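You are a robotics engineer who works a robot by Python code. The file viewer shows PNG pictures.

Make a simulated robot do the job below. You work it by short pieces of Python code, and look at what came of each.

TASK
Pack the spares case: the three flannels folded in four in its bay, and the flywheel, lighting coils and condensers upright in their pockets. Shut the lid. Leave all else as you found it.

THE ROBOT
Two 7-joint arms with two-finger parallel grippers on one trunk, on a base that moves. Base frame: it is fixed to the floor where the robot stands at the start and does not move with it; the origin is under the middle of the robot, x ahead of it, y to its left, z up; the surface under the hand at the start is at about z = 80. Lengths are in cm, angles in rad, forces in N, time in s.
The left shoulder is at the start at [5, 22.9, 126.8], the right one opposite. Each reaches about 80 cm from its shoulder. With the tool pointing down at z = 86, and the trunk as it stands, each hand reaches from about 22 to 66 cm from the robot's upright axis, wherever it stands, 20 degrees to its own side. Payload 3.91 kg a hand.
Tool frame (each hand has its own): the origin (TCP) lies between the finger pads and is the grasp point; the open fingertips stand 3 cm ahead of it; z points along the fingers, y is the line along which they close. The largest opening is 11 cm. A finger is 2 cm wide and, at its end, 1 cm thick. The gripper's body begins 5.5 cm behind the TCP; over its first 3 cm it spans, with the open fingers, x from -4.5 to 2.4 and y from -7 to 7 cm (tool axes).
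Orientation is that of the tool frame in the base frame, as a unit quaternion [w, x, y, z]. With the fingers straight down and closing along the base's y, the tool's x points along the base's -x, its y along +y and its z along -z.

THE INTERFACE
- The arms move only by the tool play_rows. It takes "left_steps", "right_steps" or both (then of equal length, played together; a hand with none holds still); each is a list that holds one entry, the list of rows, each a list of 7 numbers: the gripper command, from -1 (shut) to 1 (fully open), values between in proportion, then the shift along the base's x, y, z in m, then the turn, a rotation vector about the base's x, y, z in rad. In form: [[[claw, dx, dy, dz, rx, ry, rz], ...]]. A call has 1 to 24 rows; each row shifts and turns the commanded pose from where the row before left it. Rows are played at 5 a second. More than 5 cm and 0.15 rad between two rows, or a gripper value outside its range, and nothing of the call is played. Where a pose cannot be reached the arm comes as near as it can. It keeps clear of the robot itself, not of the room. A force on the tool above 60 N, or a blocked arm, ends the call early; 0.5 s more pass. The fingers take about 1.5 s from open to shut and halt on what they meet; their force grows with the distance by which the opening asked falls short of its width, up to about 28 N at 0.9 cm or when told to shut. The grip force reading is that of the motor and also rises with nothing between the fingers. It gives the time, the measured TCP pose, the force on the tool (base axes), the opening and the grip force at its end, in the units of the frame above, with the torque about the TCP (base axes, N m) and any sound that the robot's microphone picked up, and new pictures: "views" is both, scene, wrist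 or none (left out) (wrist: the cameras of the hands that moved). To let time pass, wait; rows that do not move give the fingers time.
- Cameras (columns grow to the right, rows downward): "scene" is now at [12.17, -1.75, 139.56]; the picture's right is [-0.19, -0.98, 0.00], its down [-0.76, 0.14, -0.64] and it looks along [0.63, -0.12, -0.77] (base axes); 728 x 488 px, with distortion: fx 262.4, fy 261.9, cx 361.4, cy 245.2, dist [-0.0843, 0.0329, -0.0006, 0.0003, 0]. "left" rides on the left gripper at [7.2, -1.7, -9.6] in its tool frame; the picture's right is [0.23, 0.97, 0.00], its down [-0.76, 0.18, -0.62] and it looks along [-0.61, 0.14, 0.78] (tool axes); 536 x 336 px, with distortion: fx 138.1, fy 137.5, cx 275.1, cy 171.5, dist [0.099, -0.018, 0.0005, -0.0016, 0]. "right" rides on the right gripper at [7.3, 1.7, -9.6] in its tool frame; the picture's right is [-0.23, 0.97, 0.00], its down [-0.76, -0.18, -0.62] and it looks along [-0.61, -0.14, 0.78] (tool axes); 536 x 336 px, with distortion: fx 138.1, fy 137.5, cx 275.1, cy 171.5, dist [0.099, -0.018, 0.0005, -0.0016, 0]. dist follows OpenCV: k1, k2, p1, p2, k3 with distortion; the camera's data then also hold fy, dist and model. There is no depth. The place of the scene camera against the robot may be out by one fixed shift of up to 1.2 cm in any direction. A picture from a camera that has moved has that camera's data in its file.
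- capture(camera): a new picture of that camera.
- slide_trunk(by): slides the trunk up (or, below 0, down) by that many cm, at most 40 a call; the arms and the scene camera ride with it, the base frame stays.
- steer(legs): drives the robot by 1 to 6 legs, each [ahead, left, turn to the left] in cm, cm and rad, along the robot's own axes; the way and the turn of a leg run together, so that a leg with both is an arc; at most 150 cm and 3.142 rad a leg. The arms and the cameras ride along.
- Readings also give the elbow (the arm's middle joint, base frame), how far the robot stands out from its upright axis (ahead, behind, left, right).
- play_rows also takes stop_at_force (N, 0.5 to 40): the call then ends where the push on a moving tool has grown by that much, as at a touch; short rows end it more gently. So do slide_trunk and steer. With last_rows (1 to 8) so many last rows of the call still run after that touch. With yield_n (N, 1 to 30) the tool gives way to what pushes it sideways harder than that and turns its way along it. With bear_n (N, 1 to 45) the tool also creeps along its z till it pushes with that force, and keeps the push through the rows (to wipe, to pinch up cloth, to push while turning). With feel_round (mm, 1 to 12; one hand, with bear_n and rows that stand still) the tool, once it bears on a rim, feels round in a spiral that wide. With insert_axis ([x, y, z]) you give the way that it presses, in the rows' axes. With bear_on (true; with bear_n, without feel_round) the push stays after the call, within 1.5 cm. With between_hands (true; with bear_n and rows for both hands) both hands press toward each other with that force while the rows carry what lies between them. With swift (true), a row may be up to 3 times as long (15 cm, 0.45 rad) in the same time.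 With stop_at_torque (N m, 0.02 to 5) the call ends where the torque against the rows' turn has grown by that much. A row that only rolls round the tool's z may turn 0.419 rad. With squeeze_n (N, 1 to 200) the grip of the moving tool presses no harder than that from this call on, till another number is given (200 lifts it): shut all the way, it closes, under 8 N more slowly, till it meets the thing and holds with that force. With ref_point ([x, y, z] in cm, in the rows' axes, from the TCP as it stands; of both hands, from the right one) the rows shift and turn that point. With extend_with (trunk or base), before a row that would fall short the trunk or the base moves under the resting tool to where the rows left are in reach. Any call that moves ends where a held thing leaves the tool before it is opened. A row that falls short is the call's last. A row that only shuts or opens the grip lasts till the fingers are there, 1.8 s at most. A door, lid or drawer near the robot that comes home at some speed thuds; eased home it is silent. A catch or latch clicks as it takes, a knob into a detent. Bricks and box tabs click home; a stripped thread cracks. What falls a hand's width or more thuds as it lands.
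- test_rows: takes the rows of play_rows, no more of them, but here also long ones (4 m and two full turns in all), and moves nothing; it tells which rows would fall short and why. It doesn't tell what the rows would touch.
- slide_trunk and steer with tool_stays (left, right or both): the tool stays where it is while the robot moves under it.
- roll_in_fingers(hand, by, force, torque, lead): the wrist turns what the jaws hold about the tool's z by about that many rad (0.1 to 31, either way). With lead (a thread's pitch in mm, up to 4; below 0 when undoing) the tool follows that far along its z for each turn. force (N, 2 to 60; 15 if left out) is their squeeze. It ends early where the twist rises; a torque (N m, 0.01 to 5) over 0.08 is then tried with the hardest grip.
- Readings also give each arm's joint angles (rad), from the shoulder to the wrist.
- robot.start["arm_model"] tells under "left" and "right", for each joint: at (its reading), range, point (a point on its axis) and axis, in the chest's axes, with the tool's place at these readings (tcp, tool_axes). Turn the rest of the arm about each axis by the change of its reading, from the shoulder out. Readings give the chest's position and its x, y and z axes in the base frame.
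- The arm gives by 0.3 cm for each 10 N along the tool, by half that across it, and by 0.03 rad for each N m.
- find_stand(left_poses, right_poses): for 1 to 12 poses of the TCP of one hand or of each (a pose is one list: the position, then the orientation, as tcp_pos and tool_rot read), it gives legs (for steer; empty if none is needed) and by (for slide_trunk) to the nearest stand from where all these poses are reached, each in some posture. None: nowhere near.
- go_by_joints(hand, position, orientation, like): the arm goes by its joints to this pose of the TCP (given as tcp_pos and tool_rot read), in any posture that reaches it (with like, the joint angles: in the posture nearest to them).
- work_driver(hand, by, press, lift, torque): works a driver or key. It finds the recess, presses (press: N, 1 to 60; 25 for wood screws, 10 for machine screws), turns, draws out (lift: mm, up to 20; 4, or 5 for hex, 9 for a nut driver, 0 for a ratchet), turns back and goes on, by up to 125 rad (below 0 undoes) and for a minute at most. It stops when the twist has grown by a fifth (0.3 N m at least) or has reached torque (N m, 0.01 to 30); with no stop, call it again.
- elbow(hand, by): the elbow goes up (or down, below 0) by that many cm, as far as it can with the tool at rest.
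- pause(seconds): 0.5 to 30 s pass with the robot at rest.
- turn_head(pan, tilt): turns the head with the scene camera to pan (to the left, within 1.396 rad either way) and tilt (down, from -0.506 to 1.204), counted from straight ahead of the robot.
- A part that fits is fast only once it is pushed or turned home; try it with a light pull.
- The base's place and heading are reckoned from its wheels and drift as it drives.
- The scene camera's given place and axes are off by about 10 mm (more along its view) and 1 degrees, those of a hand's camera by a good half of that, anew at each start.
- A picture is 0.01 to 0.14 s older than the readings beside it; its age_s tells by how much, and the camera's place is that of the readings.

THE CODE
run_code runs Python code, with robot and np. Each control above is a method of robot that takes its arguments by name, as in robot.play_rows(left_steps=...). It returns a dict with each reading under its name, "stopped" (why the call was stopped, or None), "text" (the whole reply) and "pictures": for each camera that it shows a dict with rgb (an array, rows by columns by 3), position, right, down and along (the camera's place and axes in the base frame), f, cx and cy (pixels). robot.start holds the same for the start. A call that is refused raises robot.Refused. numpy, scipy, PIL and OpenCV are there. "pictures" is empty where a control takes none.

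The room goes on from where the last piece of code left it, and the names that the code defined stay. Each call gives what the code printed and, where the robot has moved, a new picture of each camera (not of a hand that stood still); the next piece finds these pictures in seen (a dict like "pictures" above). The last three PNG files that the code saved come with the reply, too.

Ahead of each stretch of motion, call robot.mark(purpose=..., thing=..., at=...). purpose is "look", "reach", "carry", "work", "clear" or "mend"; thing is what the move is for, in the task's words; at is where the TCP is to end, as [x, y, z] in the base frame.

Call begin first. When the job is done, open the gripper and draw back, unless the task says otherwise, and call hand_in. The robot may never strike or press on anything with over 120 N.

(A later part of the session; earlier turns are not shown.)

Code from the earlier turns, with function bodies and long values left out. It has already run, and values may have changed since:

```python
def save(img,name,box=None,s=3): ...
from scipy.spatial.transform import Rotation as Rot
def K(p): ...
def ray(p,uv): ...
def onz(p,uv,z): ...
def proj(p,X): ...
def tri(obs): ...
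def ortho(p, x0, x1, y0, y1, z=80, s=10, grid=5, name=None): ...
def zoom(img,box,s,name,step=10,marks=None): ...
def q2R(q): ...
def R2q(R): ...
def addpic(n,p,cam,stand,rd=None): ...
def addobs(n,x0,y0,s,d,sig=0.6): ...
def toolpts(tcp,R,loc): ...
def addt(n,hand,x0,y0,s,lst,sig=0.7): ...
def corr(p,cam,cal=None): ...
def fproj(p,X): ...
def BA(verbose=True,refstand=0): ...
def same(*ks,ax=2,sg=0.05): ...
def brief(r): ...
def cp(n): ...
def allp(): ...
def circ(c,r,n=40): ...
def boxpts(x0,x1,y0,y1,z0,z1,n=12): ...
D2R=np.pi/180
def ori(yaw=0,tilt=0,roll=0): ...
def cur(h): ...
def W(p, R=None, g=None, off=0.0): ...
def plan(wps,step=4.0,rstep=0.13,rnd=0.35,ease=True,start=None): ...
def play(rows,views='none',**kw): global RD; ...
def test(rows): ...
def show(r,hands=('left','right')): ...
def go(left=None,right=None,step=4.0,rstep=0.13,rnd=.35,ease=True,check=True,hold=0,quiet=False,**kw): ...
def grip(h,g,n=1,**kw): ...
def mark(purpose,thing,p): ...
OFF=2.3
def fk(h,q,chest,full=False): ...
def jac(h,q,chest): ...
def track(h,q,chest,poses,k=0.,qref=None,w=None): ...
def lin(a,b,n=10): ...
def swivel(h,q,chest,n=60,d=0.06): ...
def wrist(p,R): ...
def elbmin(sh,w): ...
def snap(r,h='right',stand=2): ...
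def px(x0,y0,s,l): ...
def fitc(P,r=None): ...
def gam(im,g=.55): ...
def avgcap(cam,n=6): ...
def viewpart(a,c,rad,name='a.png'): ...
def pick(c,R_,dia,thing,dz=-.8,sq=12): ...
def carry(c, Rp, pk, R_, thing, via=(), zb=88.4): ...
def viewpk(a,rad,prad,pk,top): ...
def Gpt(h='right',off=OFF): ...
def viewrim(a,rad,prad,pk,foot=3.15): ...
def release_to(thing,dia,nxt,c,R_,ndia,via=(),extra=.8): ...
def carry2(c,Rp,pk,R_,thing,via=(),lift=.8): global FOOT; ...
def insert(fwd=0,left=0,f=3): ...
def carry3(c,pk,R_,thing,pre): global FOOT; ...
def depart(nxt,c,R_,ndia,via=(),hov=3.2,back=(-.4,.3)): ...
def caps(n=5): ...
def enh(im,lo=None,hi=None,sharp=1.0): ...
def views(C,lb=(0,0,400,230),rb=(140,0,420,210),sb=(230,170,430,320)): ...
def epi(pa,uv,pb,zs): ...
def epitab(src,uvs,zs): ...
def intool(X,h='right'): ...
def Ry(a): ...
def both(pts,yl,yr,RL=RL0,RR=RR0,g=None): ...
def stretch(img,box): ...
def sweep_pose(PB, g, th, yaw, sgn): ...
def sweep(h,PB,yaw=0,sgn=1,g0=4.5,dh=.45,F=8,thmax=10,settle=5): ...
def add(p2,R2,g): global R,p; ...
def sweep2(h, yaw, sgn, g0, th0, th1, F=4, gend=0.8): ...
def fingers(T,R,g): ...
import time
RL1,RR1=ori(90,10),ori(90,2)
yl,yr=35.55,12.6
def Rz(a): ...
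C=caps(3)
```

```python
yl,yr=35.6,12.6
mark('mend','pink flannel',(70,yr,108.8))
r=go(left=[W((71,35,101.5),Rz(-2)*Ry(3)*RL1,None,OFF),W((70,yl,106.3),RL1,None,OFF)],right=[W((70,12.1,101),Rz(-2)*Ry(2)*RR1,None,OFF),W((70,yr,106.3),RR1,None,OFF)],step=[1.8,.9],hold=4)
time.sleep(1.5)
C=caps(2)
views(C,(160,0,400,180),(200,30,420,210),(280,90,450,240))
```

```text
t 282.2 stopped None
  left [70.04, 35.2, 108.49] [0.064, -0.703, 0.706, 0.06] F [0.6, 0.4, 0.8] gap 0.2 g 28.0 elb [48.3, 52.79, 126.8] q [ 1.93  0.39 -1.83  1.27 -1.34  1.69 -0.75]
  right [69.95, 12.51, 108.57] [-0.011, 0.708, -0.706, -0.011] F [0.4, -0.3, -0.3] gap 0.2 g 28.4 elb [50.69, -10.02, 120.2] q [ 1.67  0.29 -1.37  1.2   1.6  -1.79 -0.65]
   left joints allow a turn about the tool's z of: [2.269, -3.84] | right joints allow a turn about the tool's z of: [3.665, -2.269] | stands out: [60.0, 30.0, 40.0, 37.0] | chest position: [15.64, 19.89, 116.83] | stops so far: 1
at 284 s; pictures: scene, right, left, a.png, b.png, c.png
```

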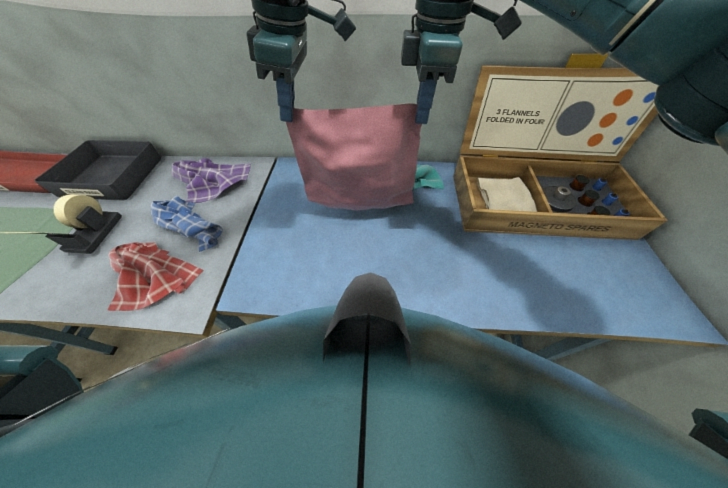

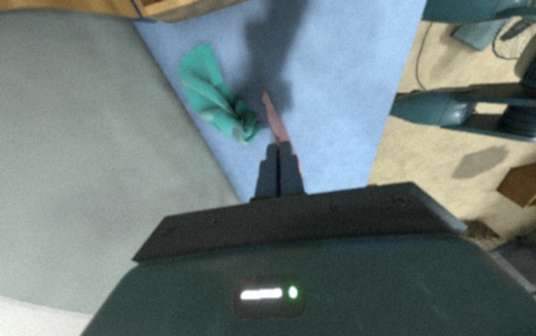

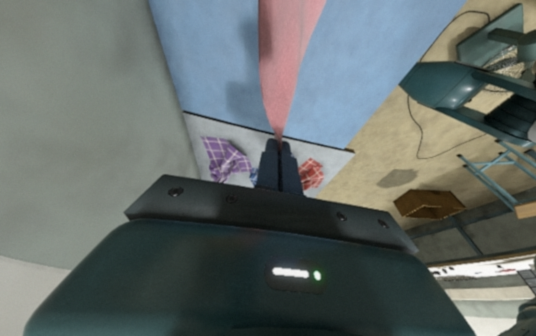

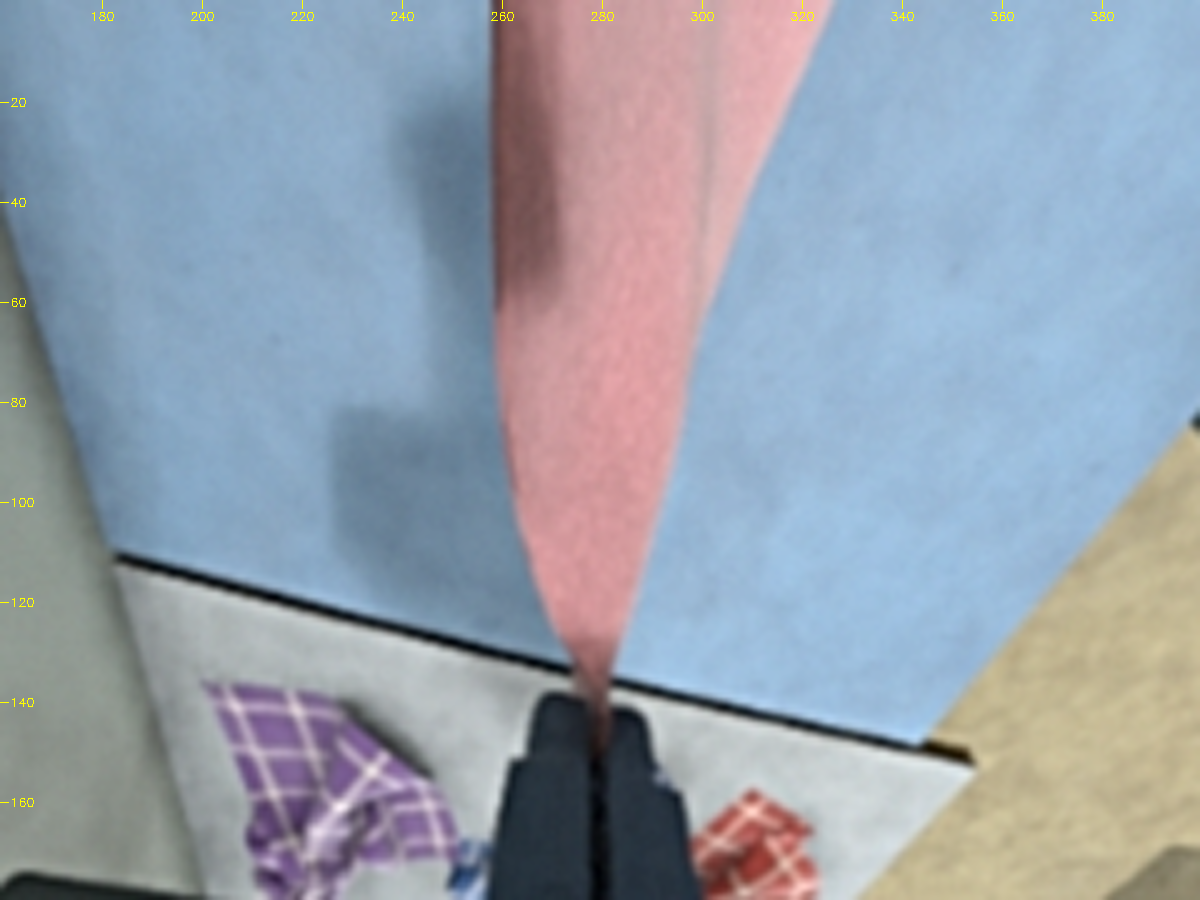

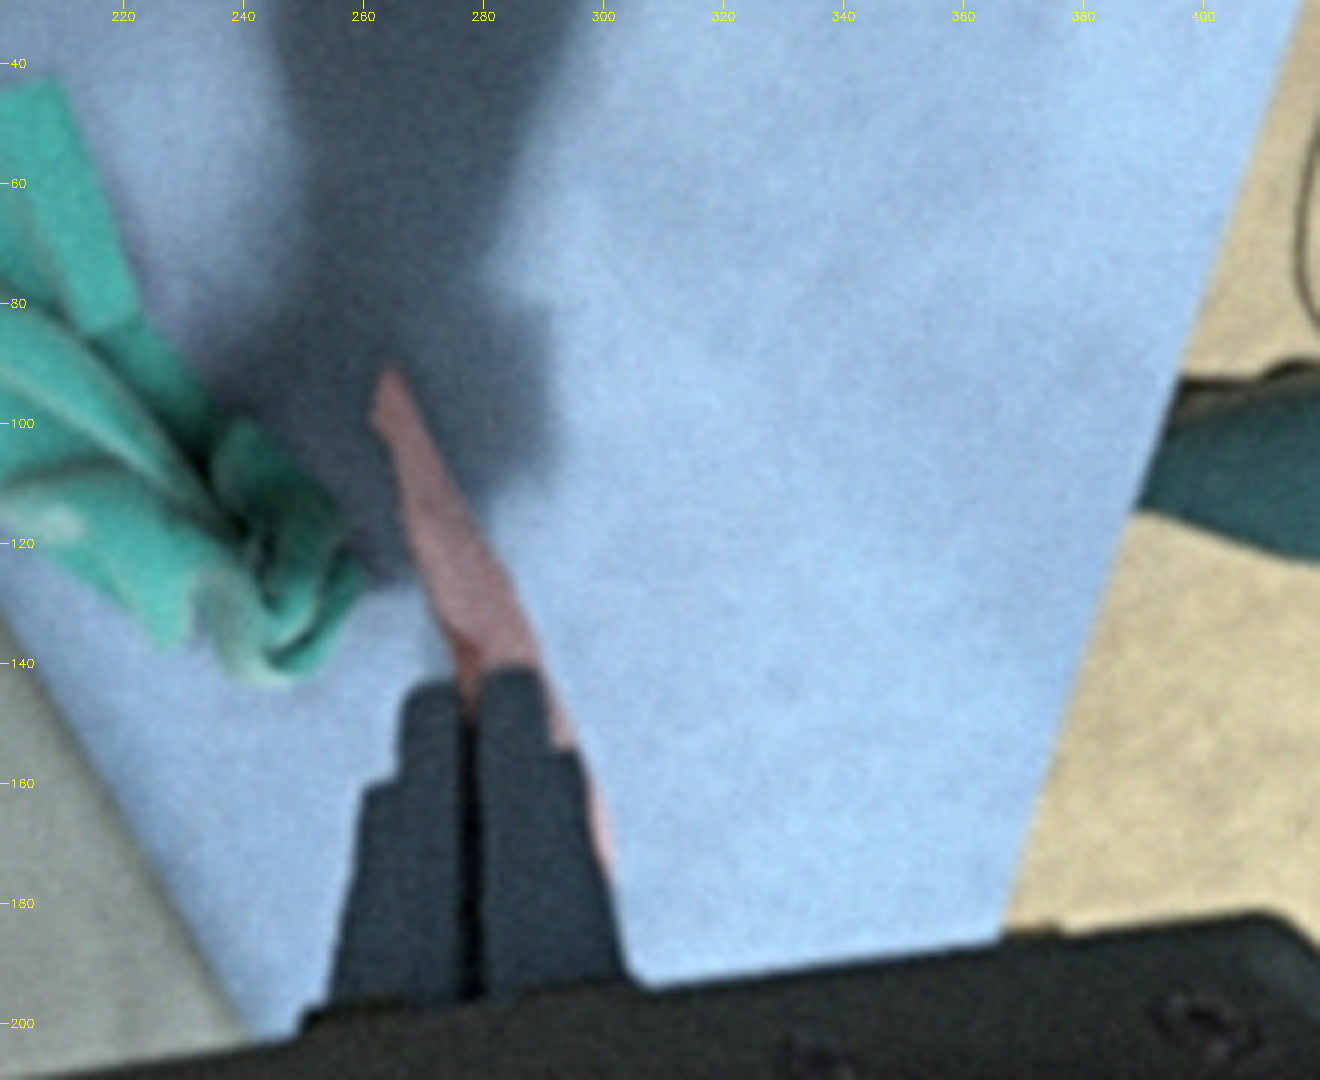

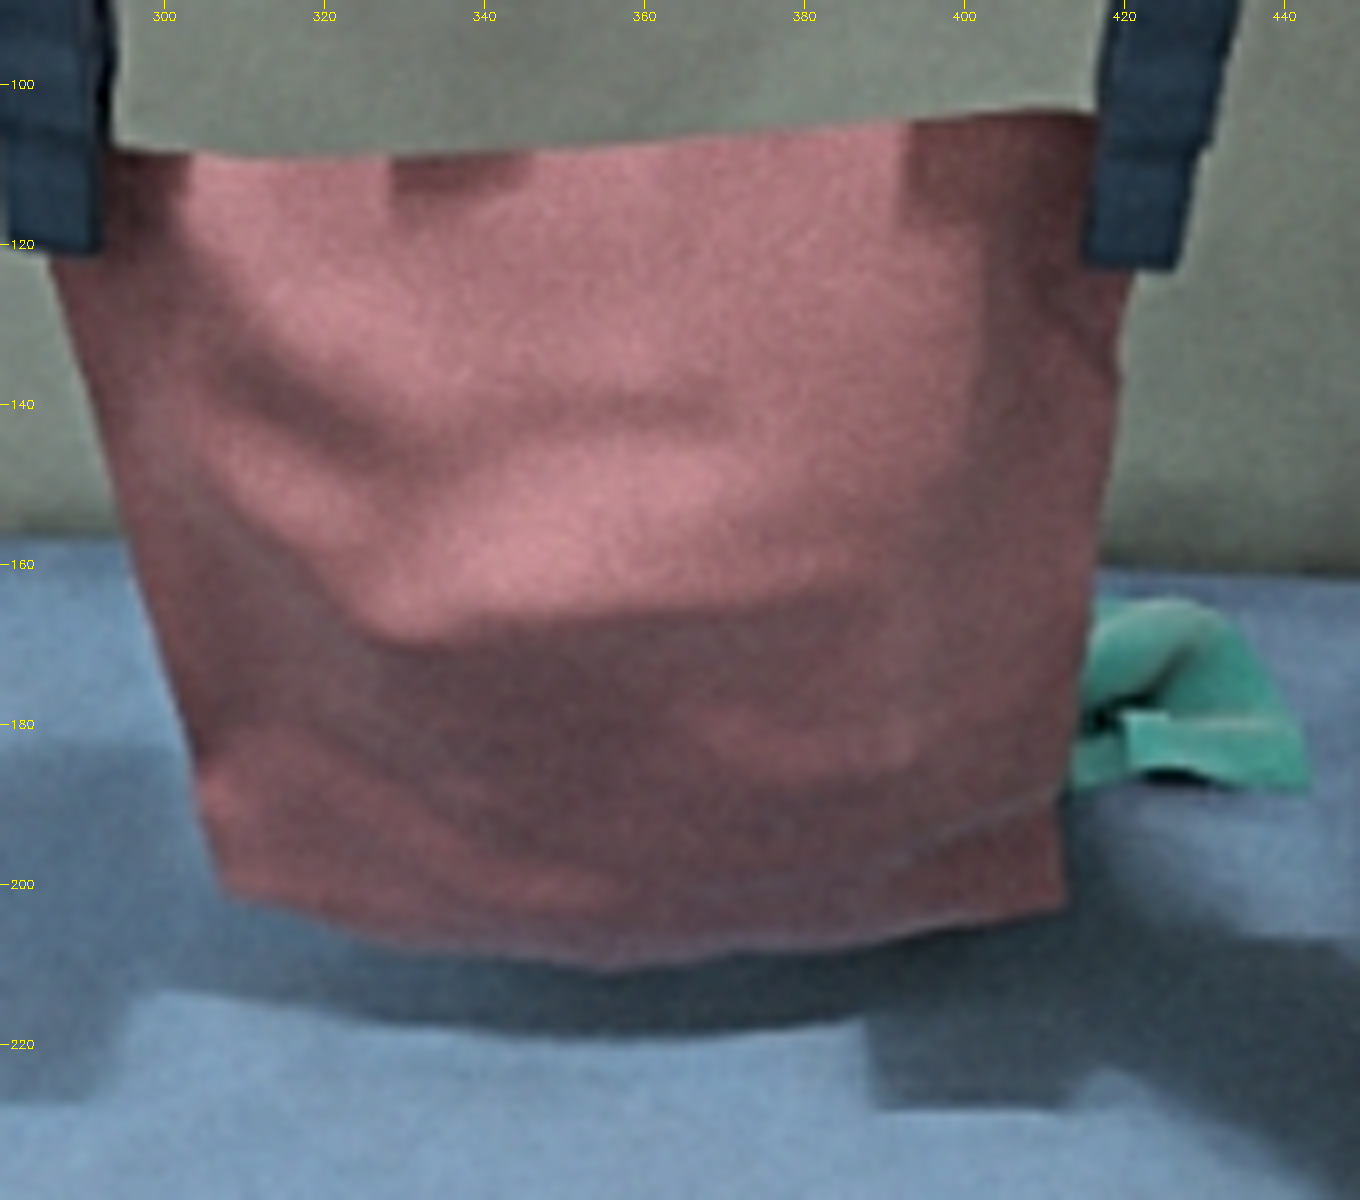

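```python
print(tri([(C['scene'],(412.5,203)),(C['right'],(264.5,90))]))
mark('work','pink flannel',(54.7,yr,93.3))
r=go(**both([(68.3,104.3,0),(64.5,101.8,0),(54.7,91,0)],yl,yr,RL1,RR1),step=[1.2,1.5,1.6],hold=1)
C=caps(3)
views(C,(100,0,400,200),(140,20,360,210),(270,170,450,290))
```

```text
(array([72.515, 10.805, 82.788]), [0.09474823372603115, 0.09474823372602494])
t 287.9 stopped None
  left [54.61, 35.15, 93.31] [0.062, -0.704, 0.705, 0.06] F [0.7, 0.2, 1.2] gap 0.2 g 27.6 elb [46.59, 59.21, 121.59] q [ 1.79  0.62 -1.98  2.02 -1.57  1.41 -0.21]
  right [54.73, 12.54, 93.35] [0.014, -0.706, 0.708, 0.014] F [0.0, 0.2, 0.3] gap 0.2 g 28.0 elb [47.69, -17.39, 111.8] q [ 1.39  0.55 -1.51  1.95  1.42 -1.56 -0.17]
   left joints allow a turn about the tool's z of: [2.793, -3.142] | right joints allow a turn about the tool's z of: [3.316, -2.793] | stands out: [45.0, 30.0, 46.0, 43.0] | chest position: [15.62, 19.87, 116.74] | stops so far: 1
at 288 s; pictures: scene, right, left, a.png, b.png, c.png
```

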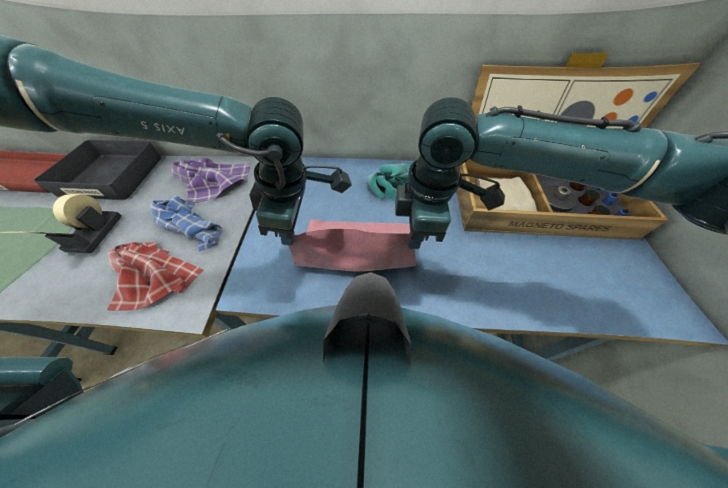

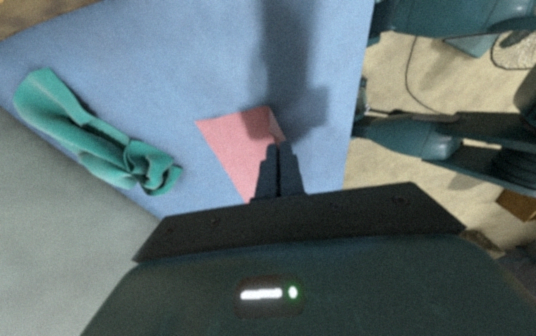

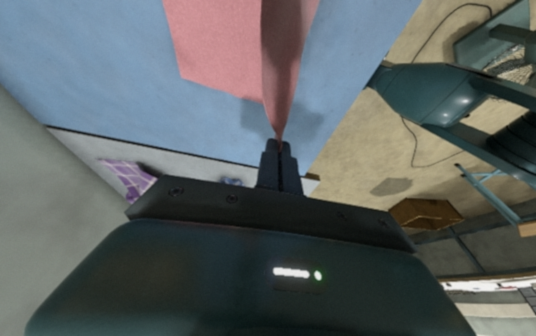

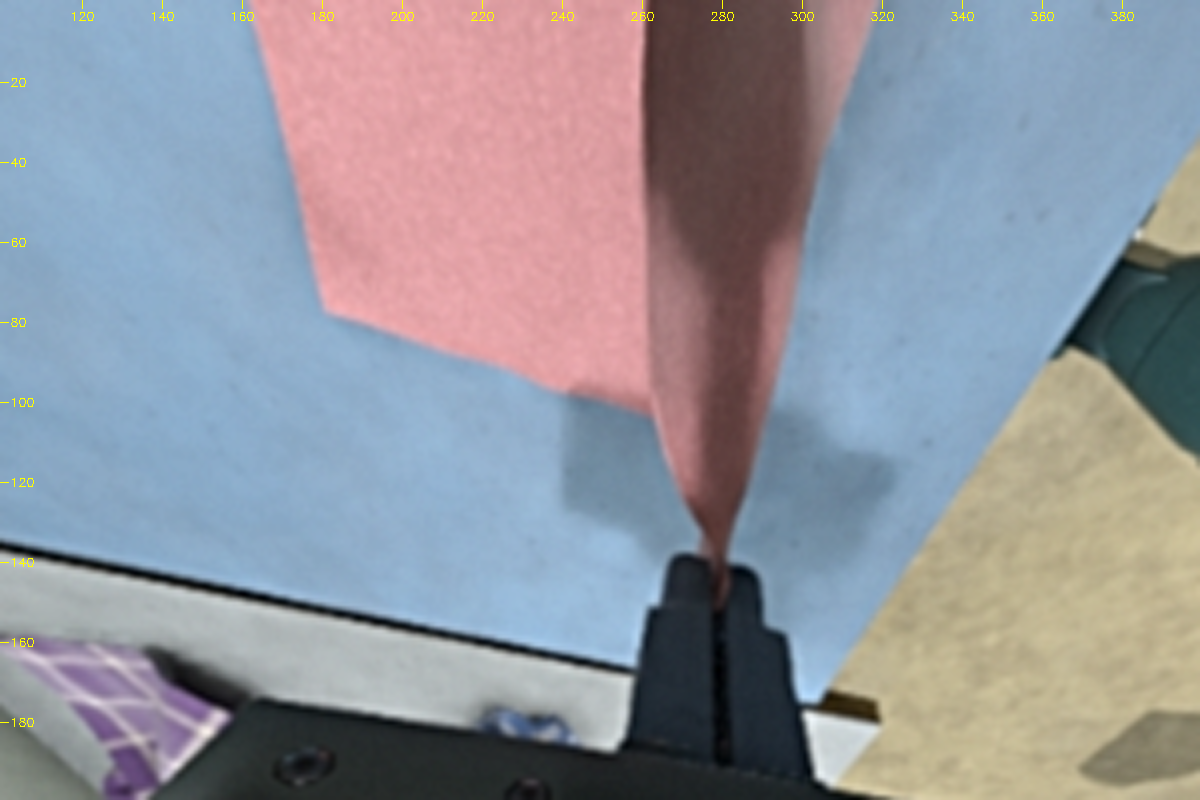

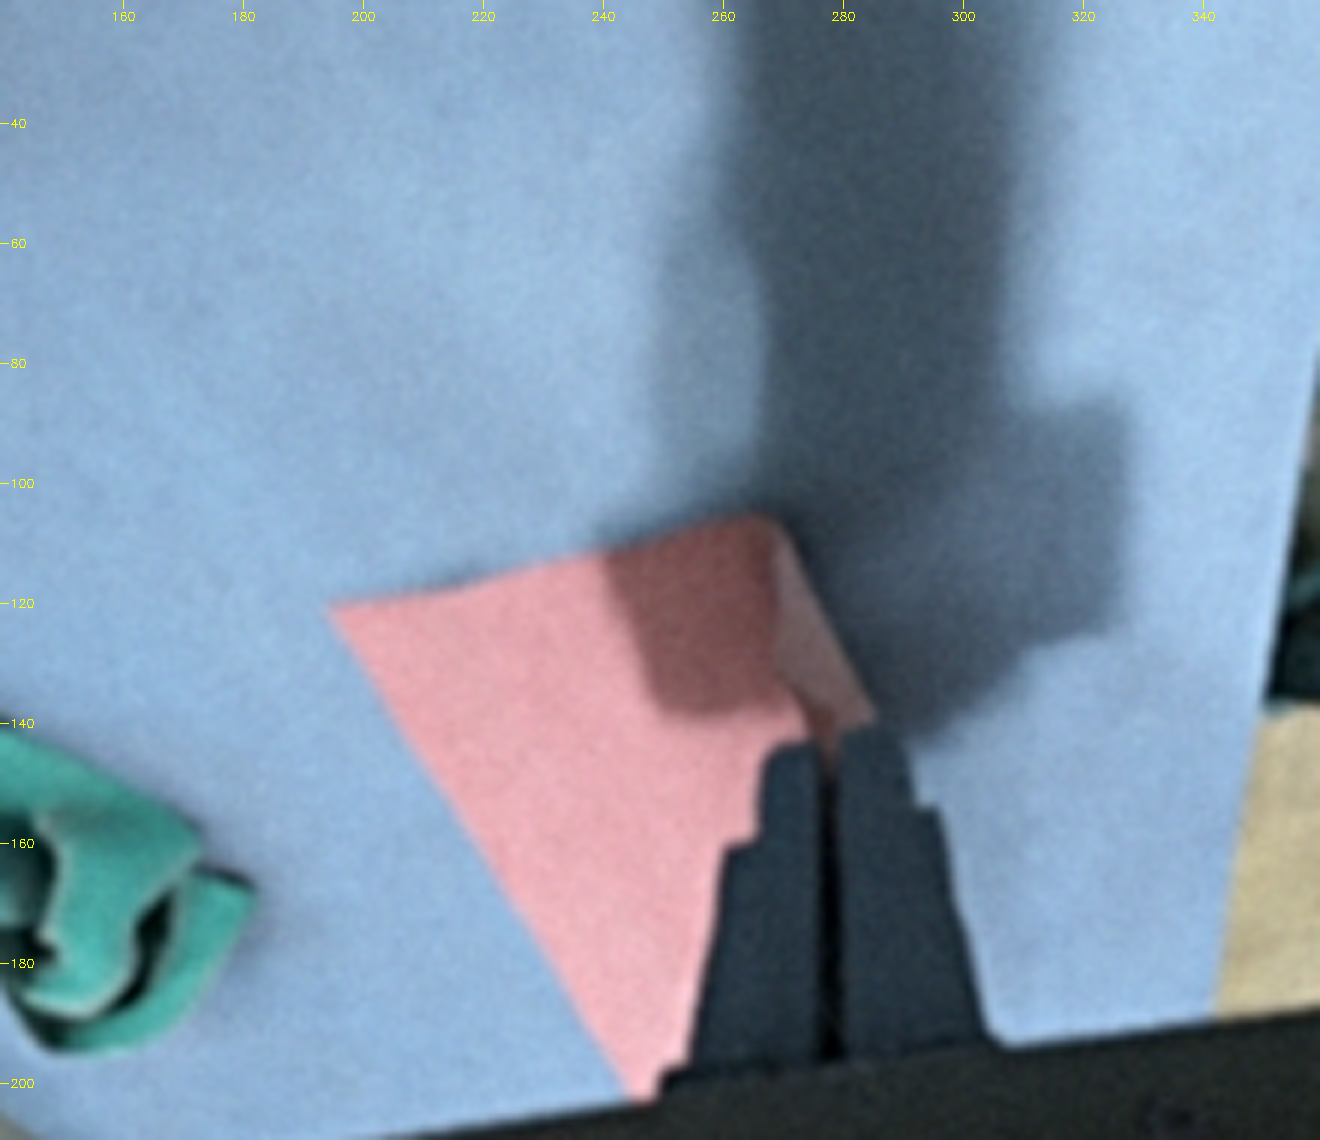

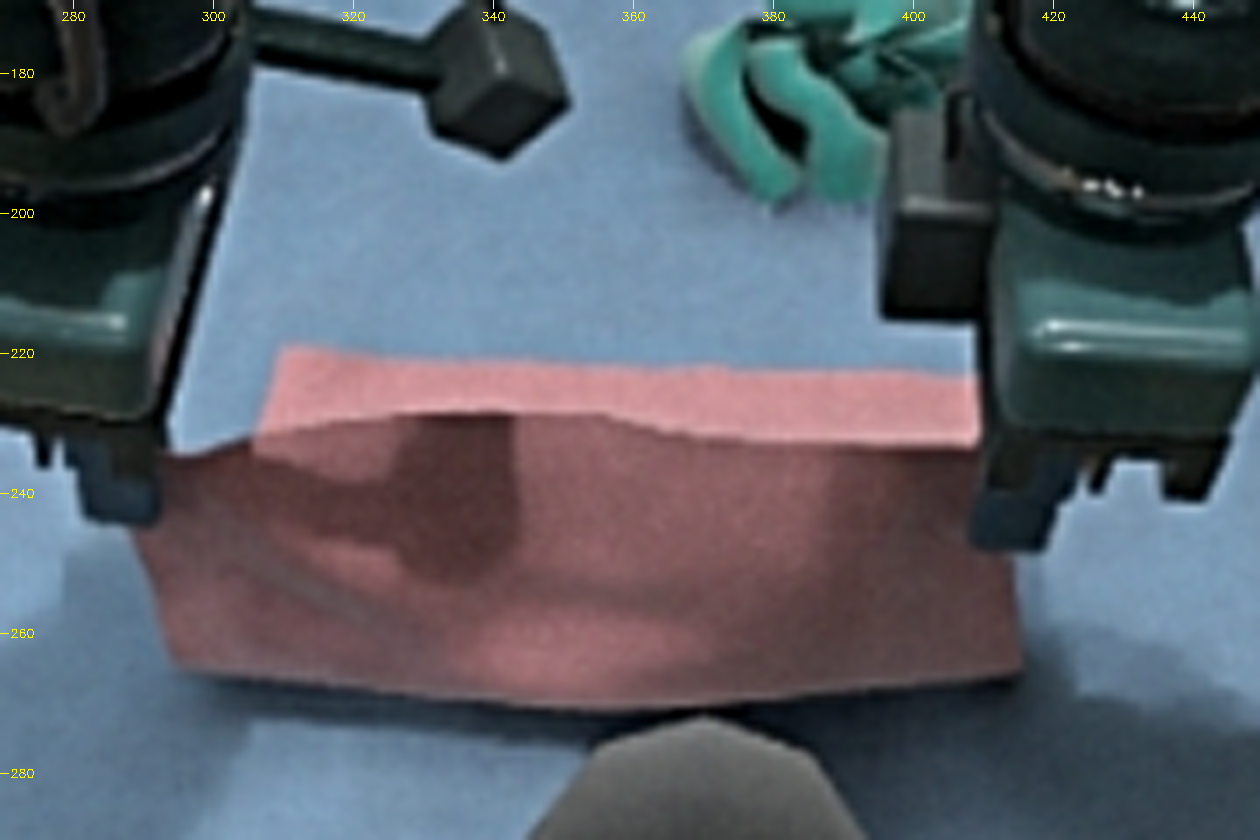

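```python
cl=(onz(C['left'],(180.5,77.5),80)+onz(C['scene'],(310,219),80))/2;cr=onz(C['right'],(194,121),80);print(cl,cr,onz(C['left'],(180.5,77.5),80),onz(C['scene'],(408,223.5),80))
ym=(cl[1]+cr[1])/2+.2;yl2,yr2=ym+11.5,ym-11.5;xl,xr=cl[0]-2.7,cr[0]-2.9;print(yl2,yr2,xl,xr)
mark('work','pink flannel',(xr+.6,yr2,84.3))
wl=[W((57.5,35.55,90.3),Ry(-3)*RL1,None,OFF),W((xl-2.3,yl2,85.3),Ry(-14)*RL1,None,OFF),W((xl,yl2,82.0),Ry(-18)*RL1,None,OFF)]
wr=[W((57.5,12.55,90.3),Ry(-3)*RR1,None,OFF),W((xr-2.3,yr2,85.5),Ry(-14)*RR1,None,OFF),W((xr,yr2,82.2),Ry(-18)*RR1,None,OFF)]
r=go(left=wl,right=wr,step=[1.6,1.7,1.2],hold=1)
C=caps(3)
views(C,(160,20,400,200),(180,60,380,210),(270,170,450,290))
```

```text
[68.488 35.729 80.   ] [68.005 10.796 80.   ] [68.277 35.701 80.   ] [68.154 11.704 80.   ]
34.96248231197907 11.962482311979077 65.78844286955926 65.105287942795
t 290.9 stopped None
  left [66.48, 34.57, 84.18] [-0.05, -0.688, 0.704, 0.171] F [0.5, 0.1, 0.9] gap 0.2 g 28.1 elb [50.89, 48.99, 113.42] q [ 1.48  0.26 -1.97  1.04 -1.34  1.52 -0.85]
  right [65.79, 11.84, 84.35] [-0.098, -0.695, 0.702, 0.12] F [1.0, 0.0, 0.5] gap 0.2 g 28.1 elb [49.79, -8.8, 108.11] q [ 1.28  0.25 -1.53  1.05  1.59 -1.59 -0.77]
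   left joints allow a turn about the tool's z of: [2.094, -4.014] | right joints allow a turn about the tool's z of: [3.665, -2.094] | stands out: [62.0, 30.0, 36.0, 35.0] | chest position: [15.63, 19.88, 116.81] | stops so far: 1
at 291 s; pictures: scene, right, left, a.png, b.png, c.png
```

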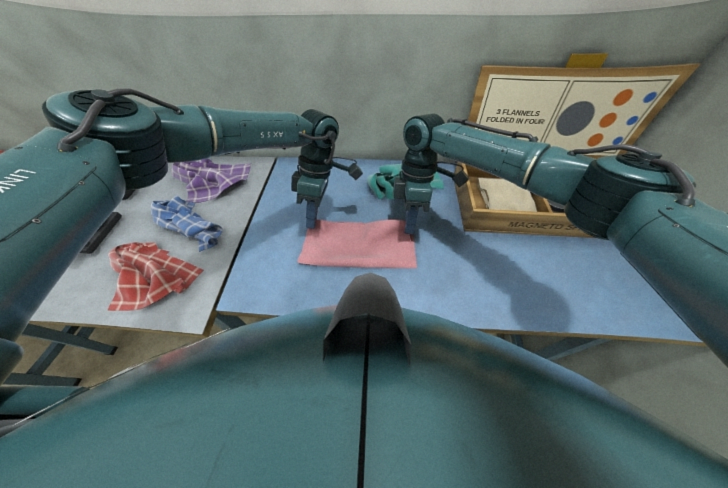

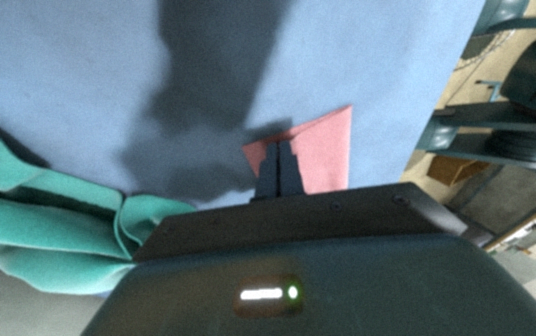

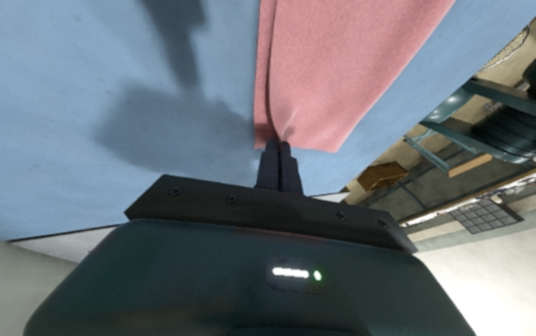

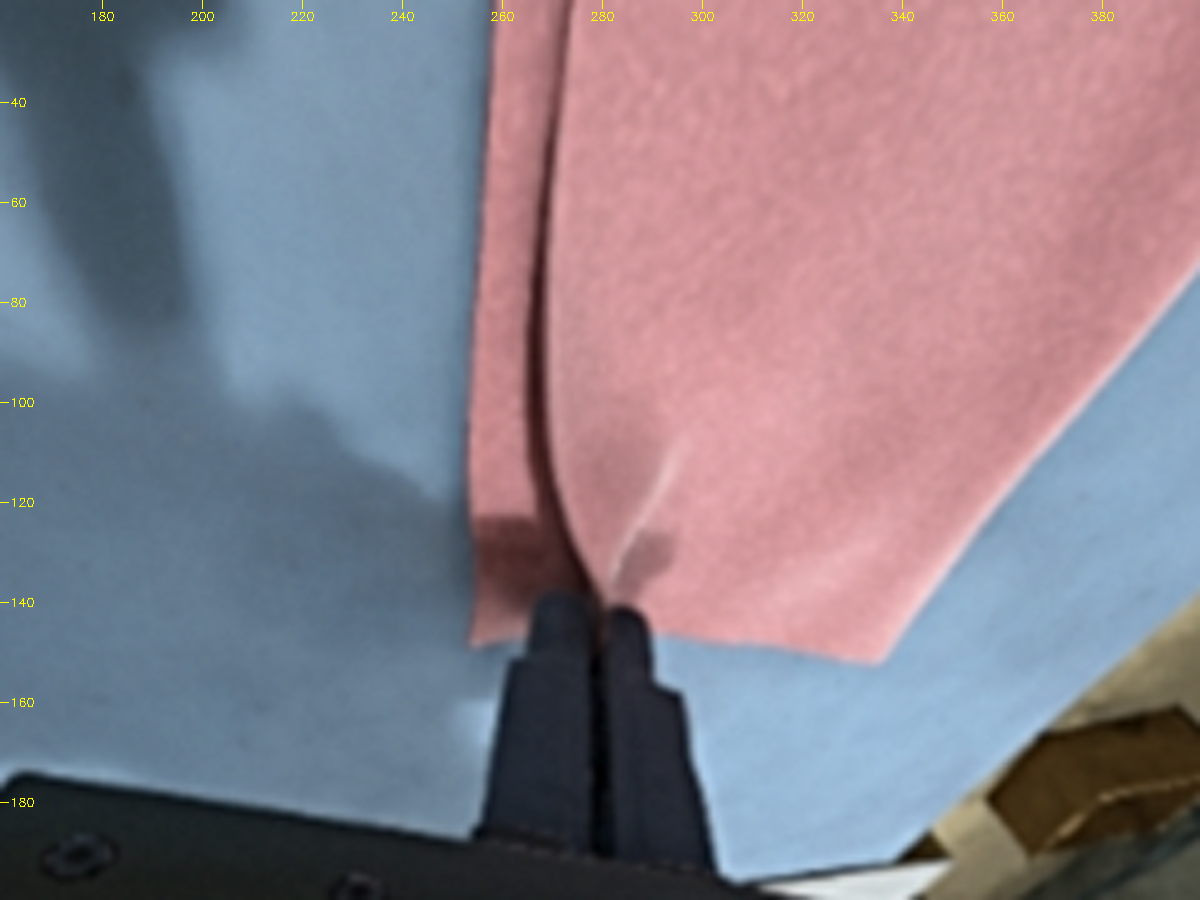

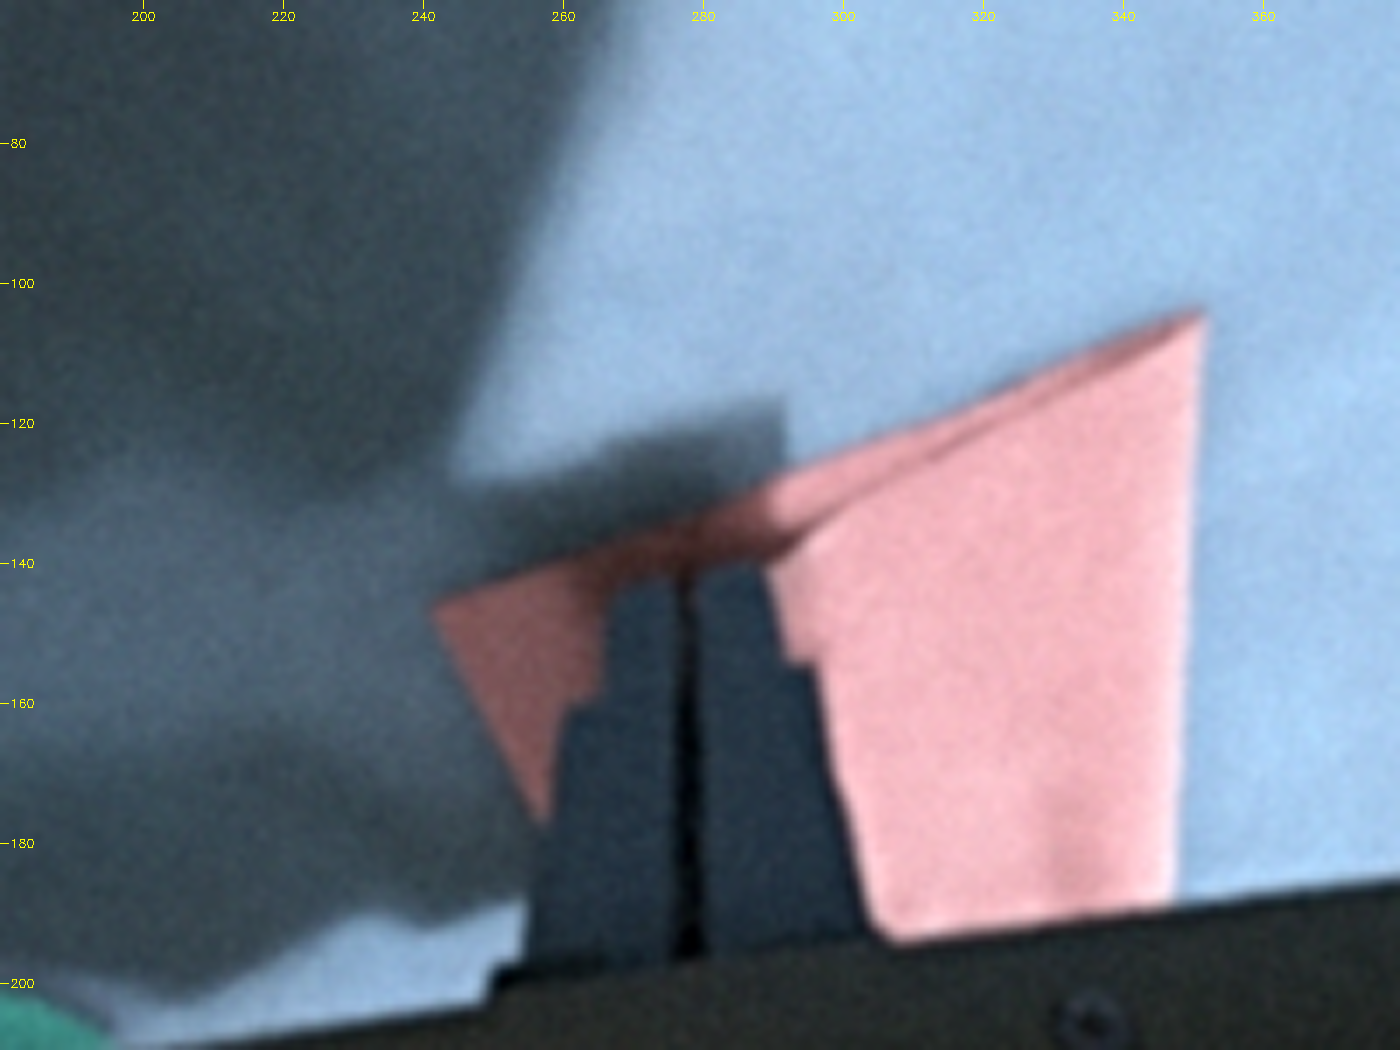

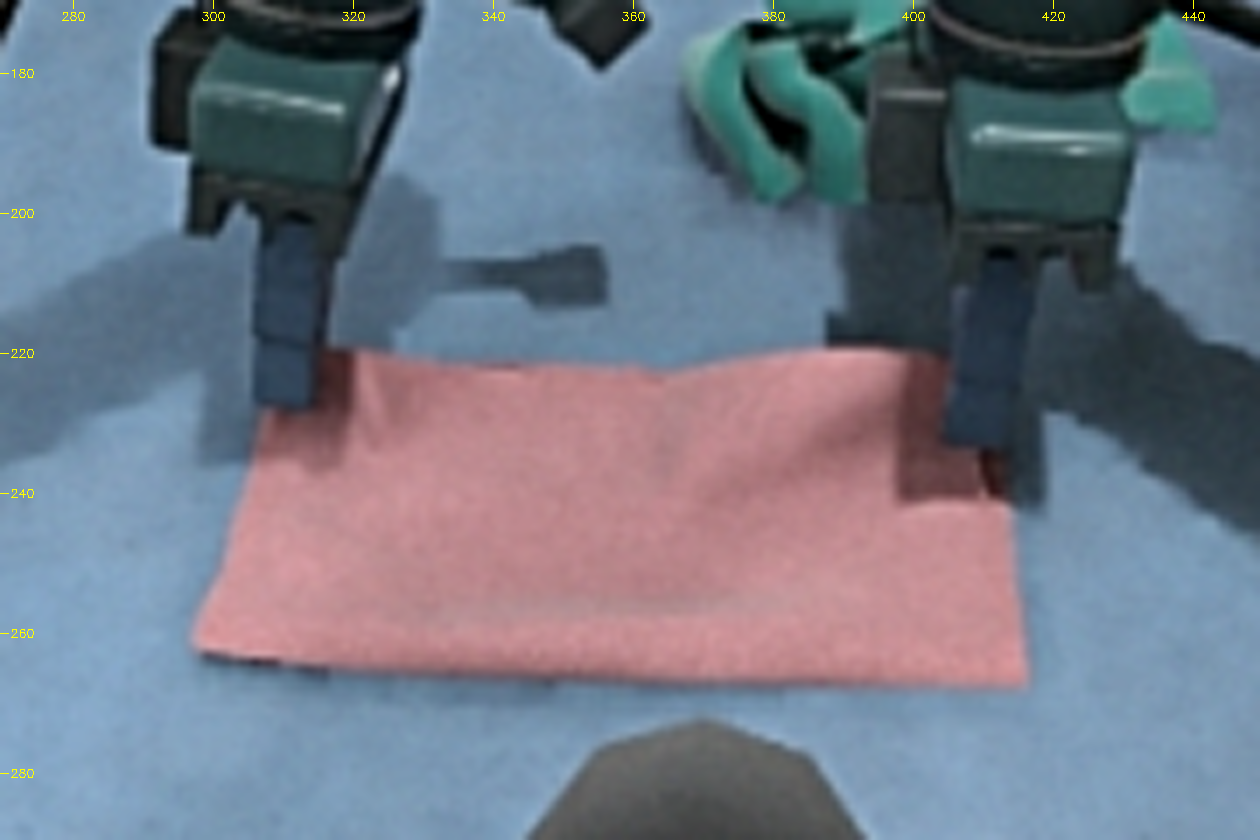

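```python
for v,u0,u1 in [(25,258,273),(60,256.5,270),(100,254,269.5)]:
    print(onz(C['left'],(u0,v),80),onz(C['left'],(u1,v),80.6),onz(C['left'],(u1,v),81.2))
print('corners',onz(C['left'],(254,149),80),onz(C['right'],(241,146),80))
print('fold',onz(C['left'],(336,152),80.7),onz(C['right'],(352,104),80.6),onz(C['scene'],(297,262),80.6),onz(C['scene'],(416.5,267.5),80.4))
```

```text
[68.256 26.975 80.   ] [67.542 26.745 80.6  ] [67.71  26.696 81.2  ]
[68.174 28.522 80.   ] [67.424 28.233 80.6  ] [67.598 28.106 81.2  ]
[68.096 31.073 80.   ] [66.981 30.659 80.6  ] [67.179 30.403 81.2  ]
corners [67.543 36.404 80.   ] [68.365 10.848 80.   ]
fold [56.34 36.41 80.7 ] [56.273 10.514 80.6  ] [55.861 36.388 80.6  ] [55.701 10.53  80.4  ]
at 291 s; pictures: none, as the robot has not moved
```

```python
mark('clear','pink flannel',(67.5,12,89))
gl,gr=Gpt('left'),Gpt('right');RLc,RRc=cur('left')[1],cur('right')[1]
r=go(left=[W(gl+[.4,0,.1],RLc,1.4,OFF)],right=[W(gr+[.3,-.1,.1],RRc,1.4,OFF)],quiet=True,hold=1)
r=go(left=[W(gl+[2.2,0,2.6],RLc,1.4,OFF)],right=[W(gr+[2.0,-.2,2.6],RRc,1.4,OFF)],step=1.5,quiet=True)
mark('reach','pink flannel',(62,12.3,87.3))
r=go(left=[W((67,33,89),Ry(-8)*ori(75,8),2,OFF),W((64,22,89),ori(30,2),3.6,OFF),W((62,12.3,85),ori(0,0,1.8),4.5,OFF)],
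     right=[W((65,9,90),Ry(-8)*ori(75,2),2,OFF),W((61,-2,92.5),ori(30,0),3.2,OFF),W((58,-9,93),ori(0,0),4.2,OFF)],step=3.2,rstep=.145,hold=1)
C=caps(4)
ortho(C['left'],50,74,0,40,80.2,30,5,'a.png');ortho(C['scene'],50,74,0,40,80.2,30,5,'b.png')
zoom(enh(C['left']['rgb'],sharp=.5),(180,30,400,200),6,'c.png',20)
```

```text
t 295.8 stopped None
  left [61.9, 12.17, 87.34] [0.002, 0.002, 1.0, 0.017] F [0.8, 0.0, 0.7] gap 4.51 g 0.2 elb [51.31, 38.38, 114.68] q [ 1.52 -0.08 -1.87  1.19 -1.52  1.31 -1.87]
  right [57.96, -9.01, 95.32] [0.001, 0.0, 1.0, 0.002] F [0.6, -0.1, 0.2] gap 4.12 g 0.1 elb [36.1, -29.8, 114.31] q [ 1.39  1.1  -1.43  1.94  1.49 -1.57  0.83]
   left joints allow a turn about the tool's z of: [1.047, -4.887] | right joints allow a turn about the tool's z of: [2.094, -3.84] | stands out: [50.0, 30.0, 30.0, 56.0] | chest position: [15.64, 19.87, 116.86] | stops so far: 1
at 296 s; pictures: scene, right, left, a.png, b.png, c.png
```

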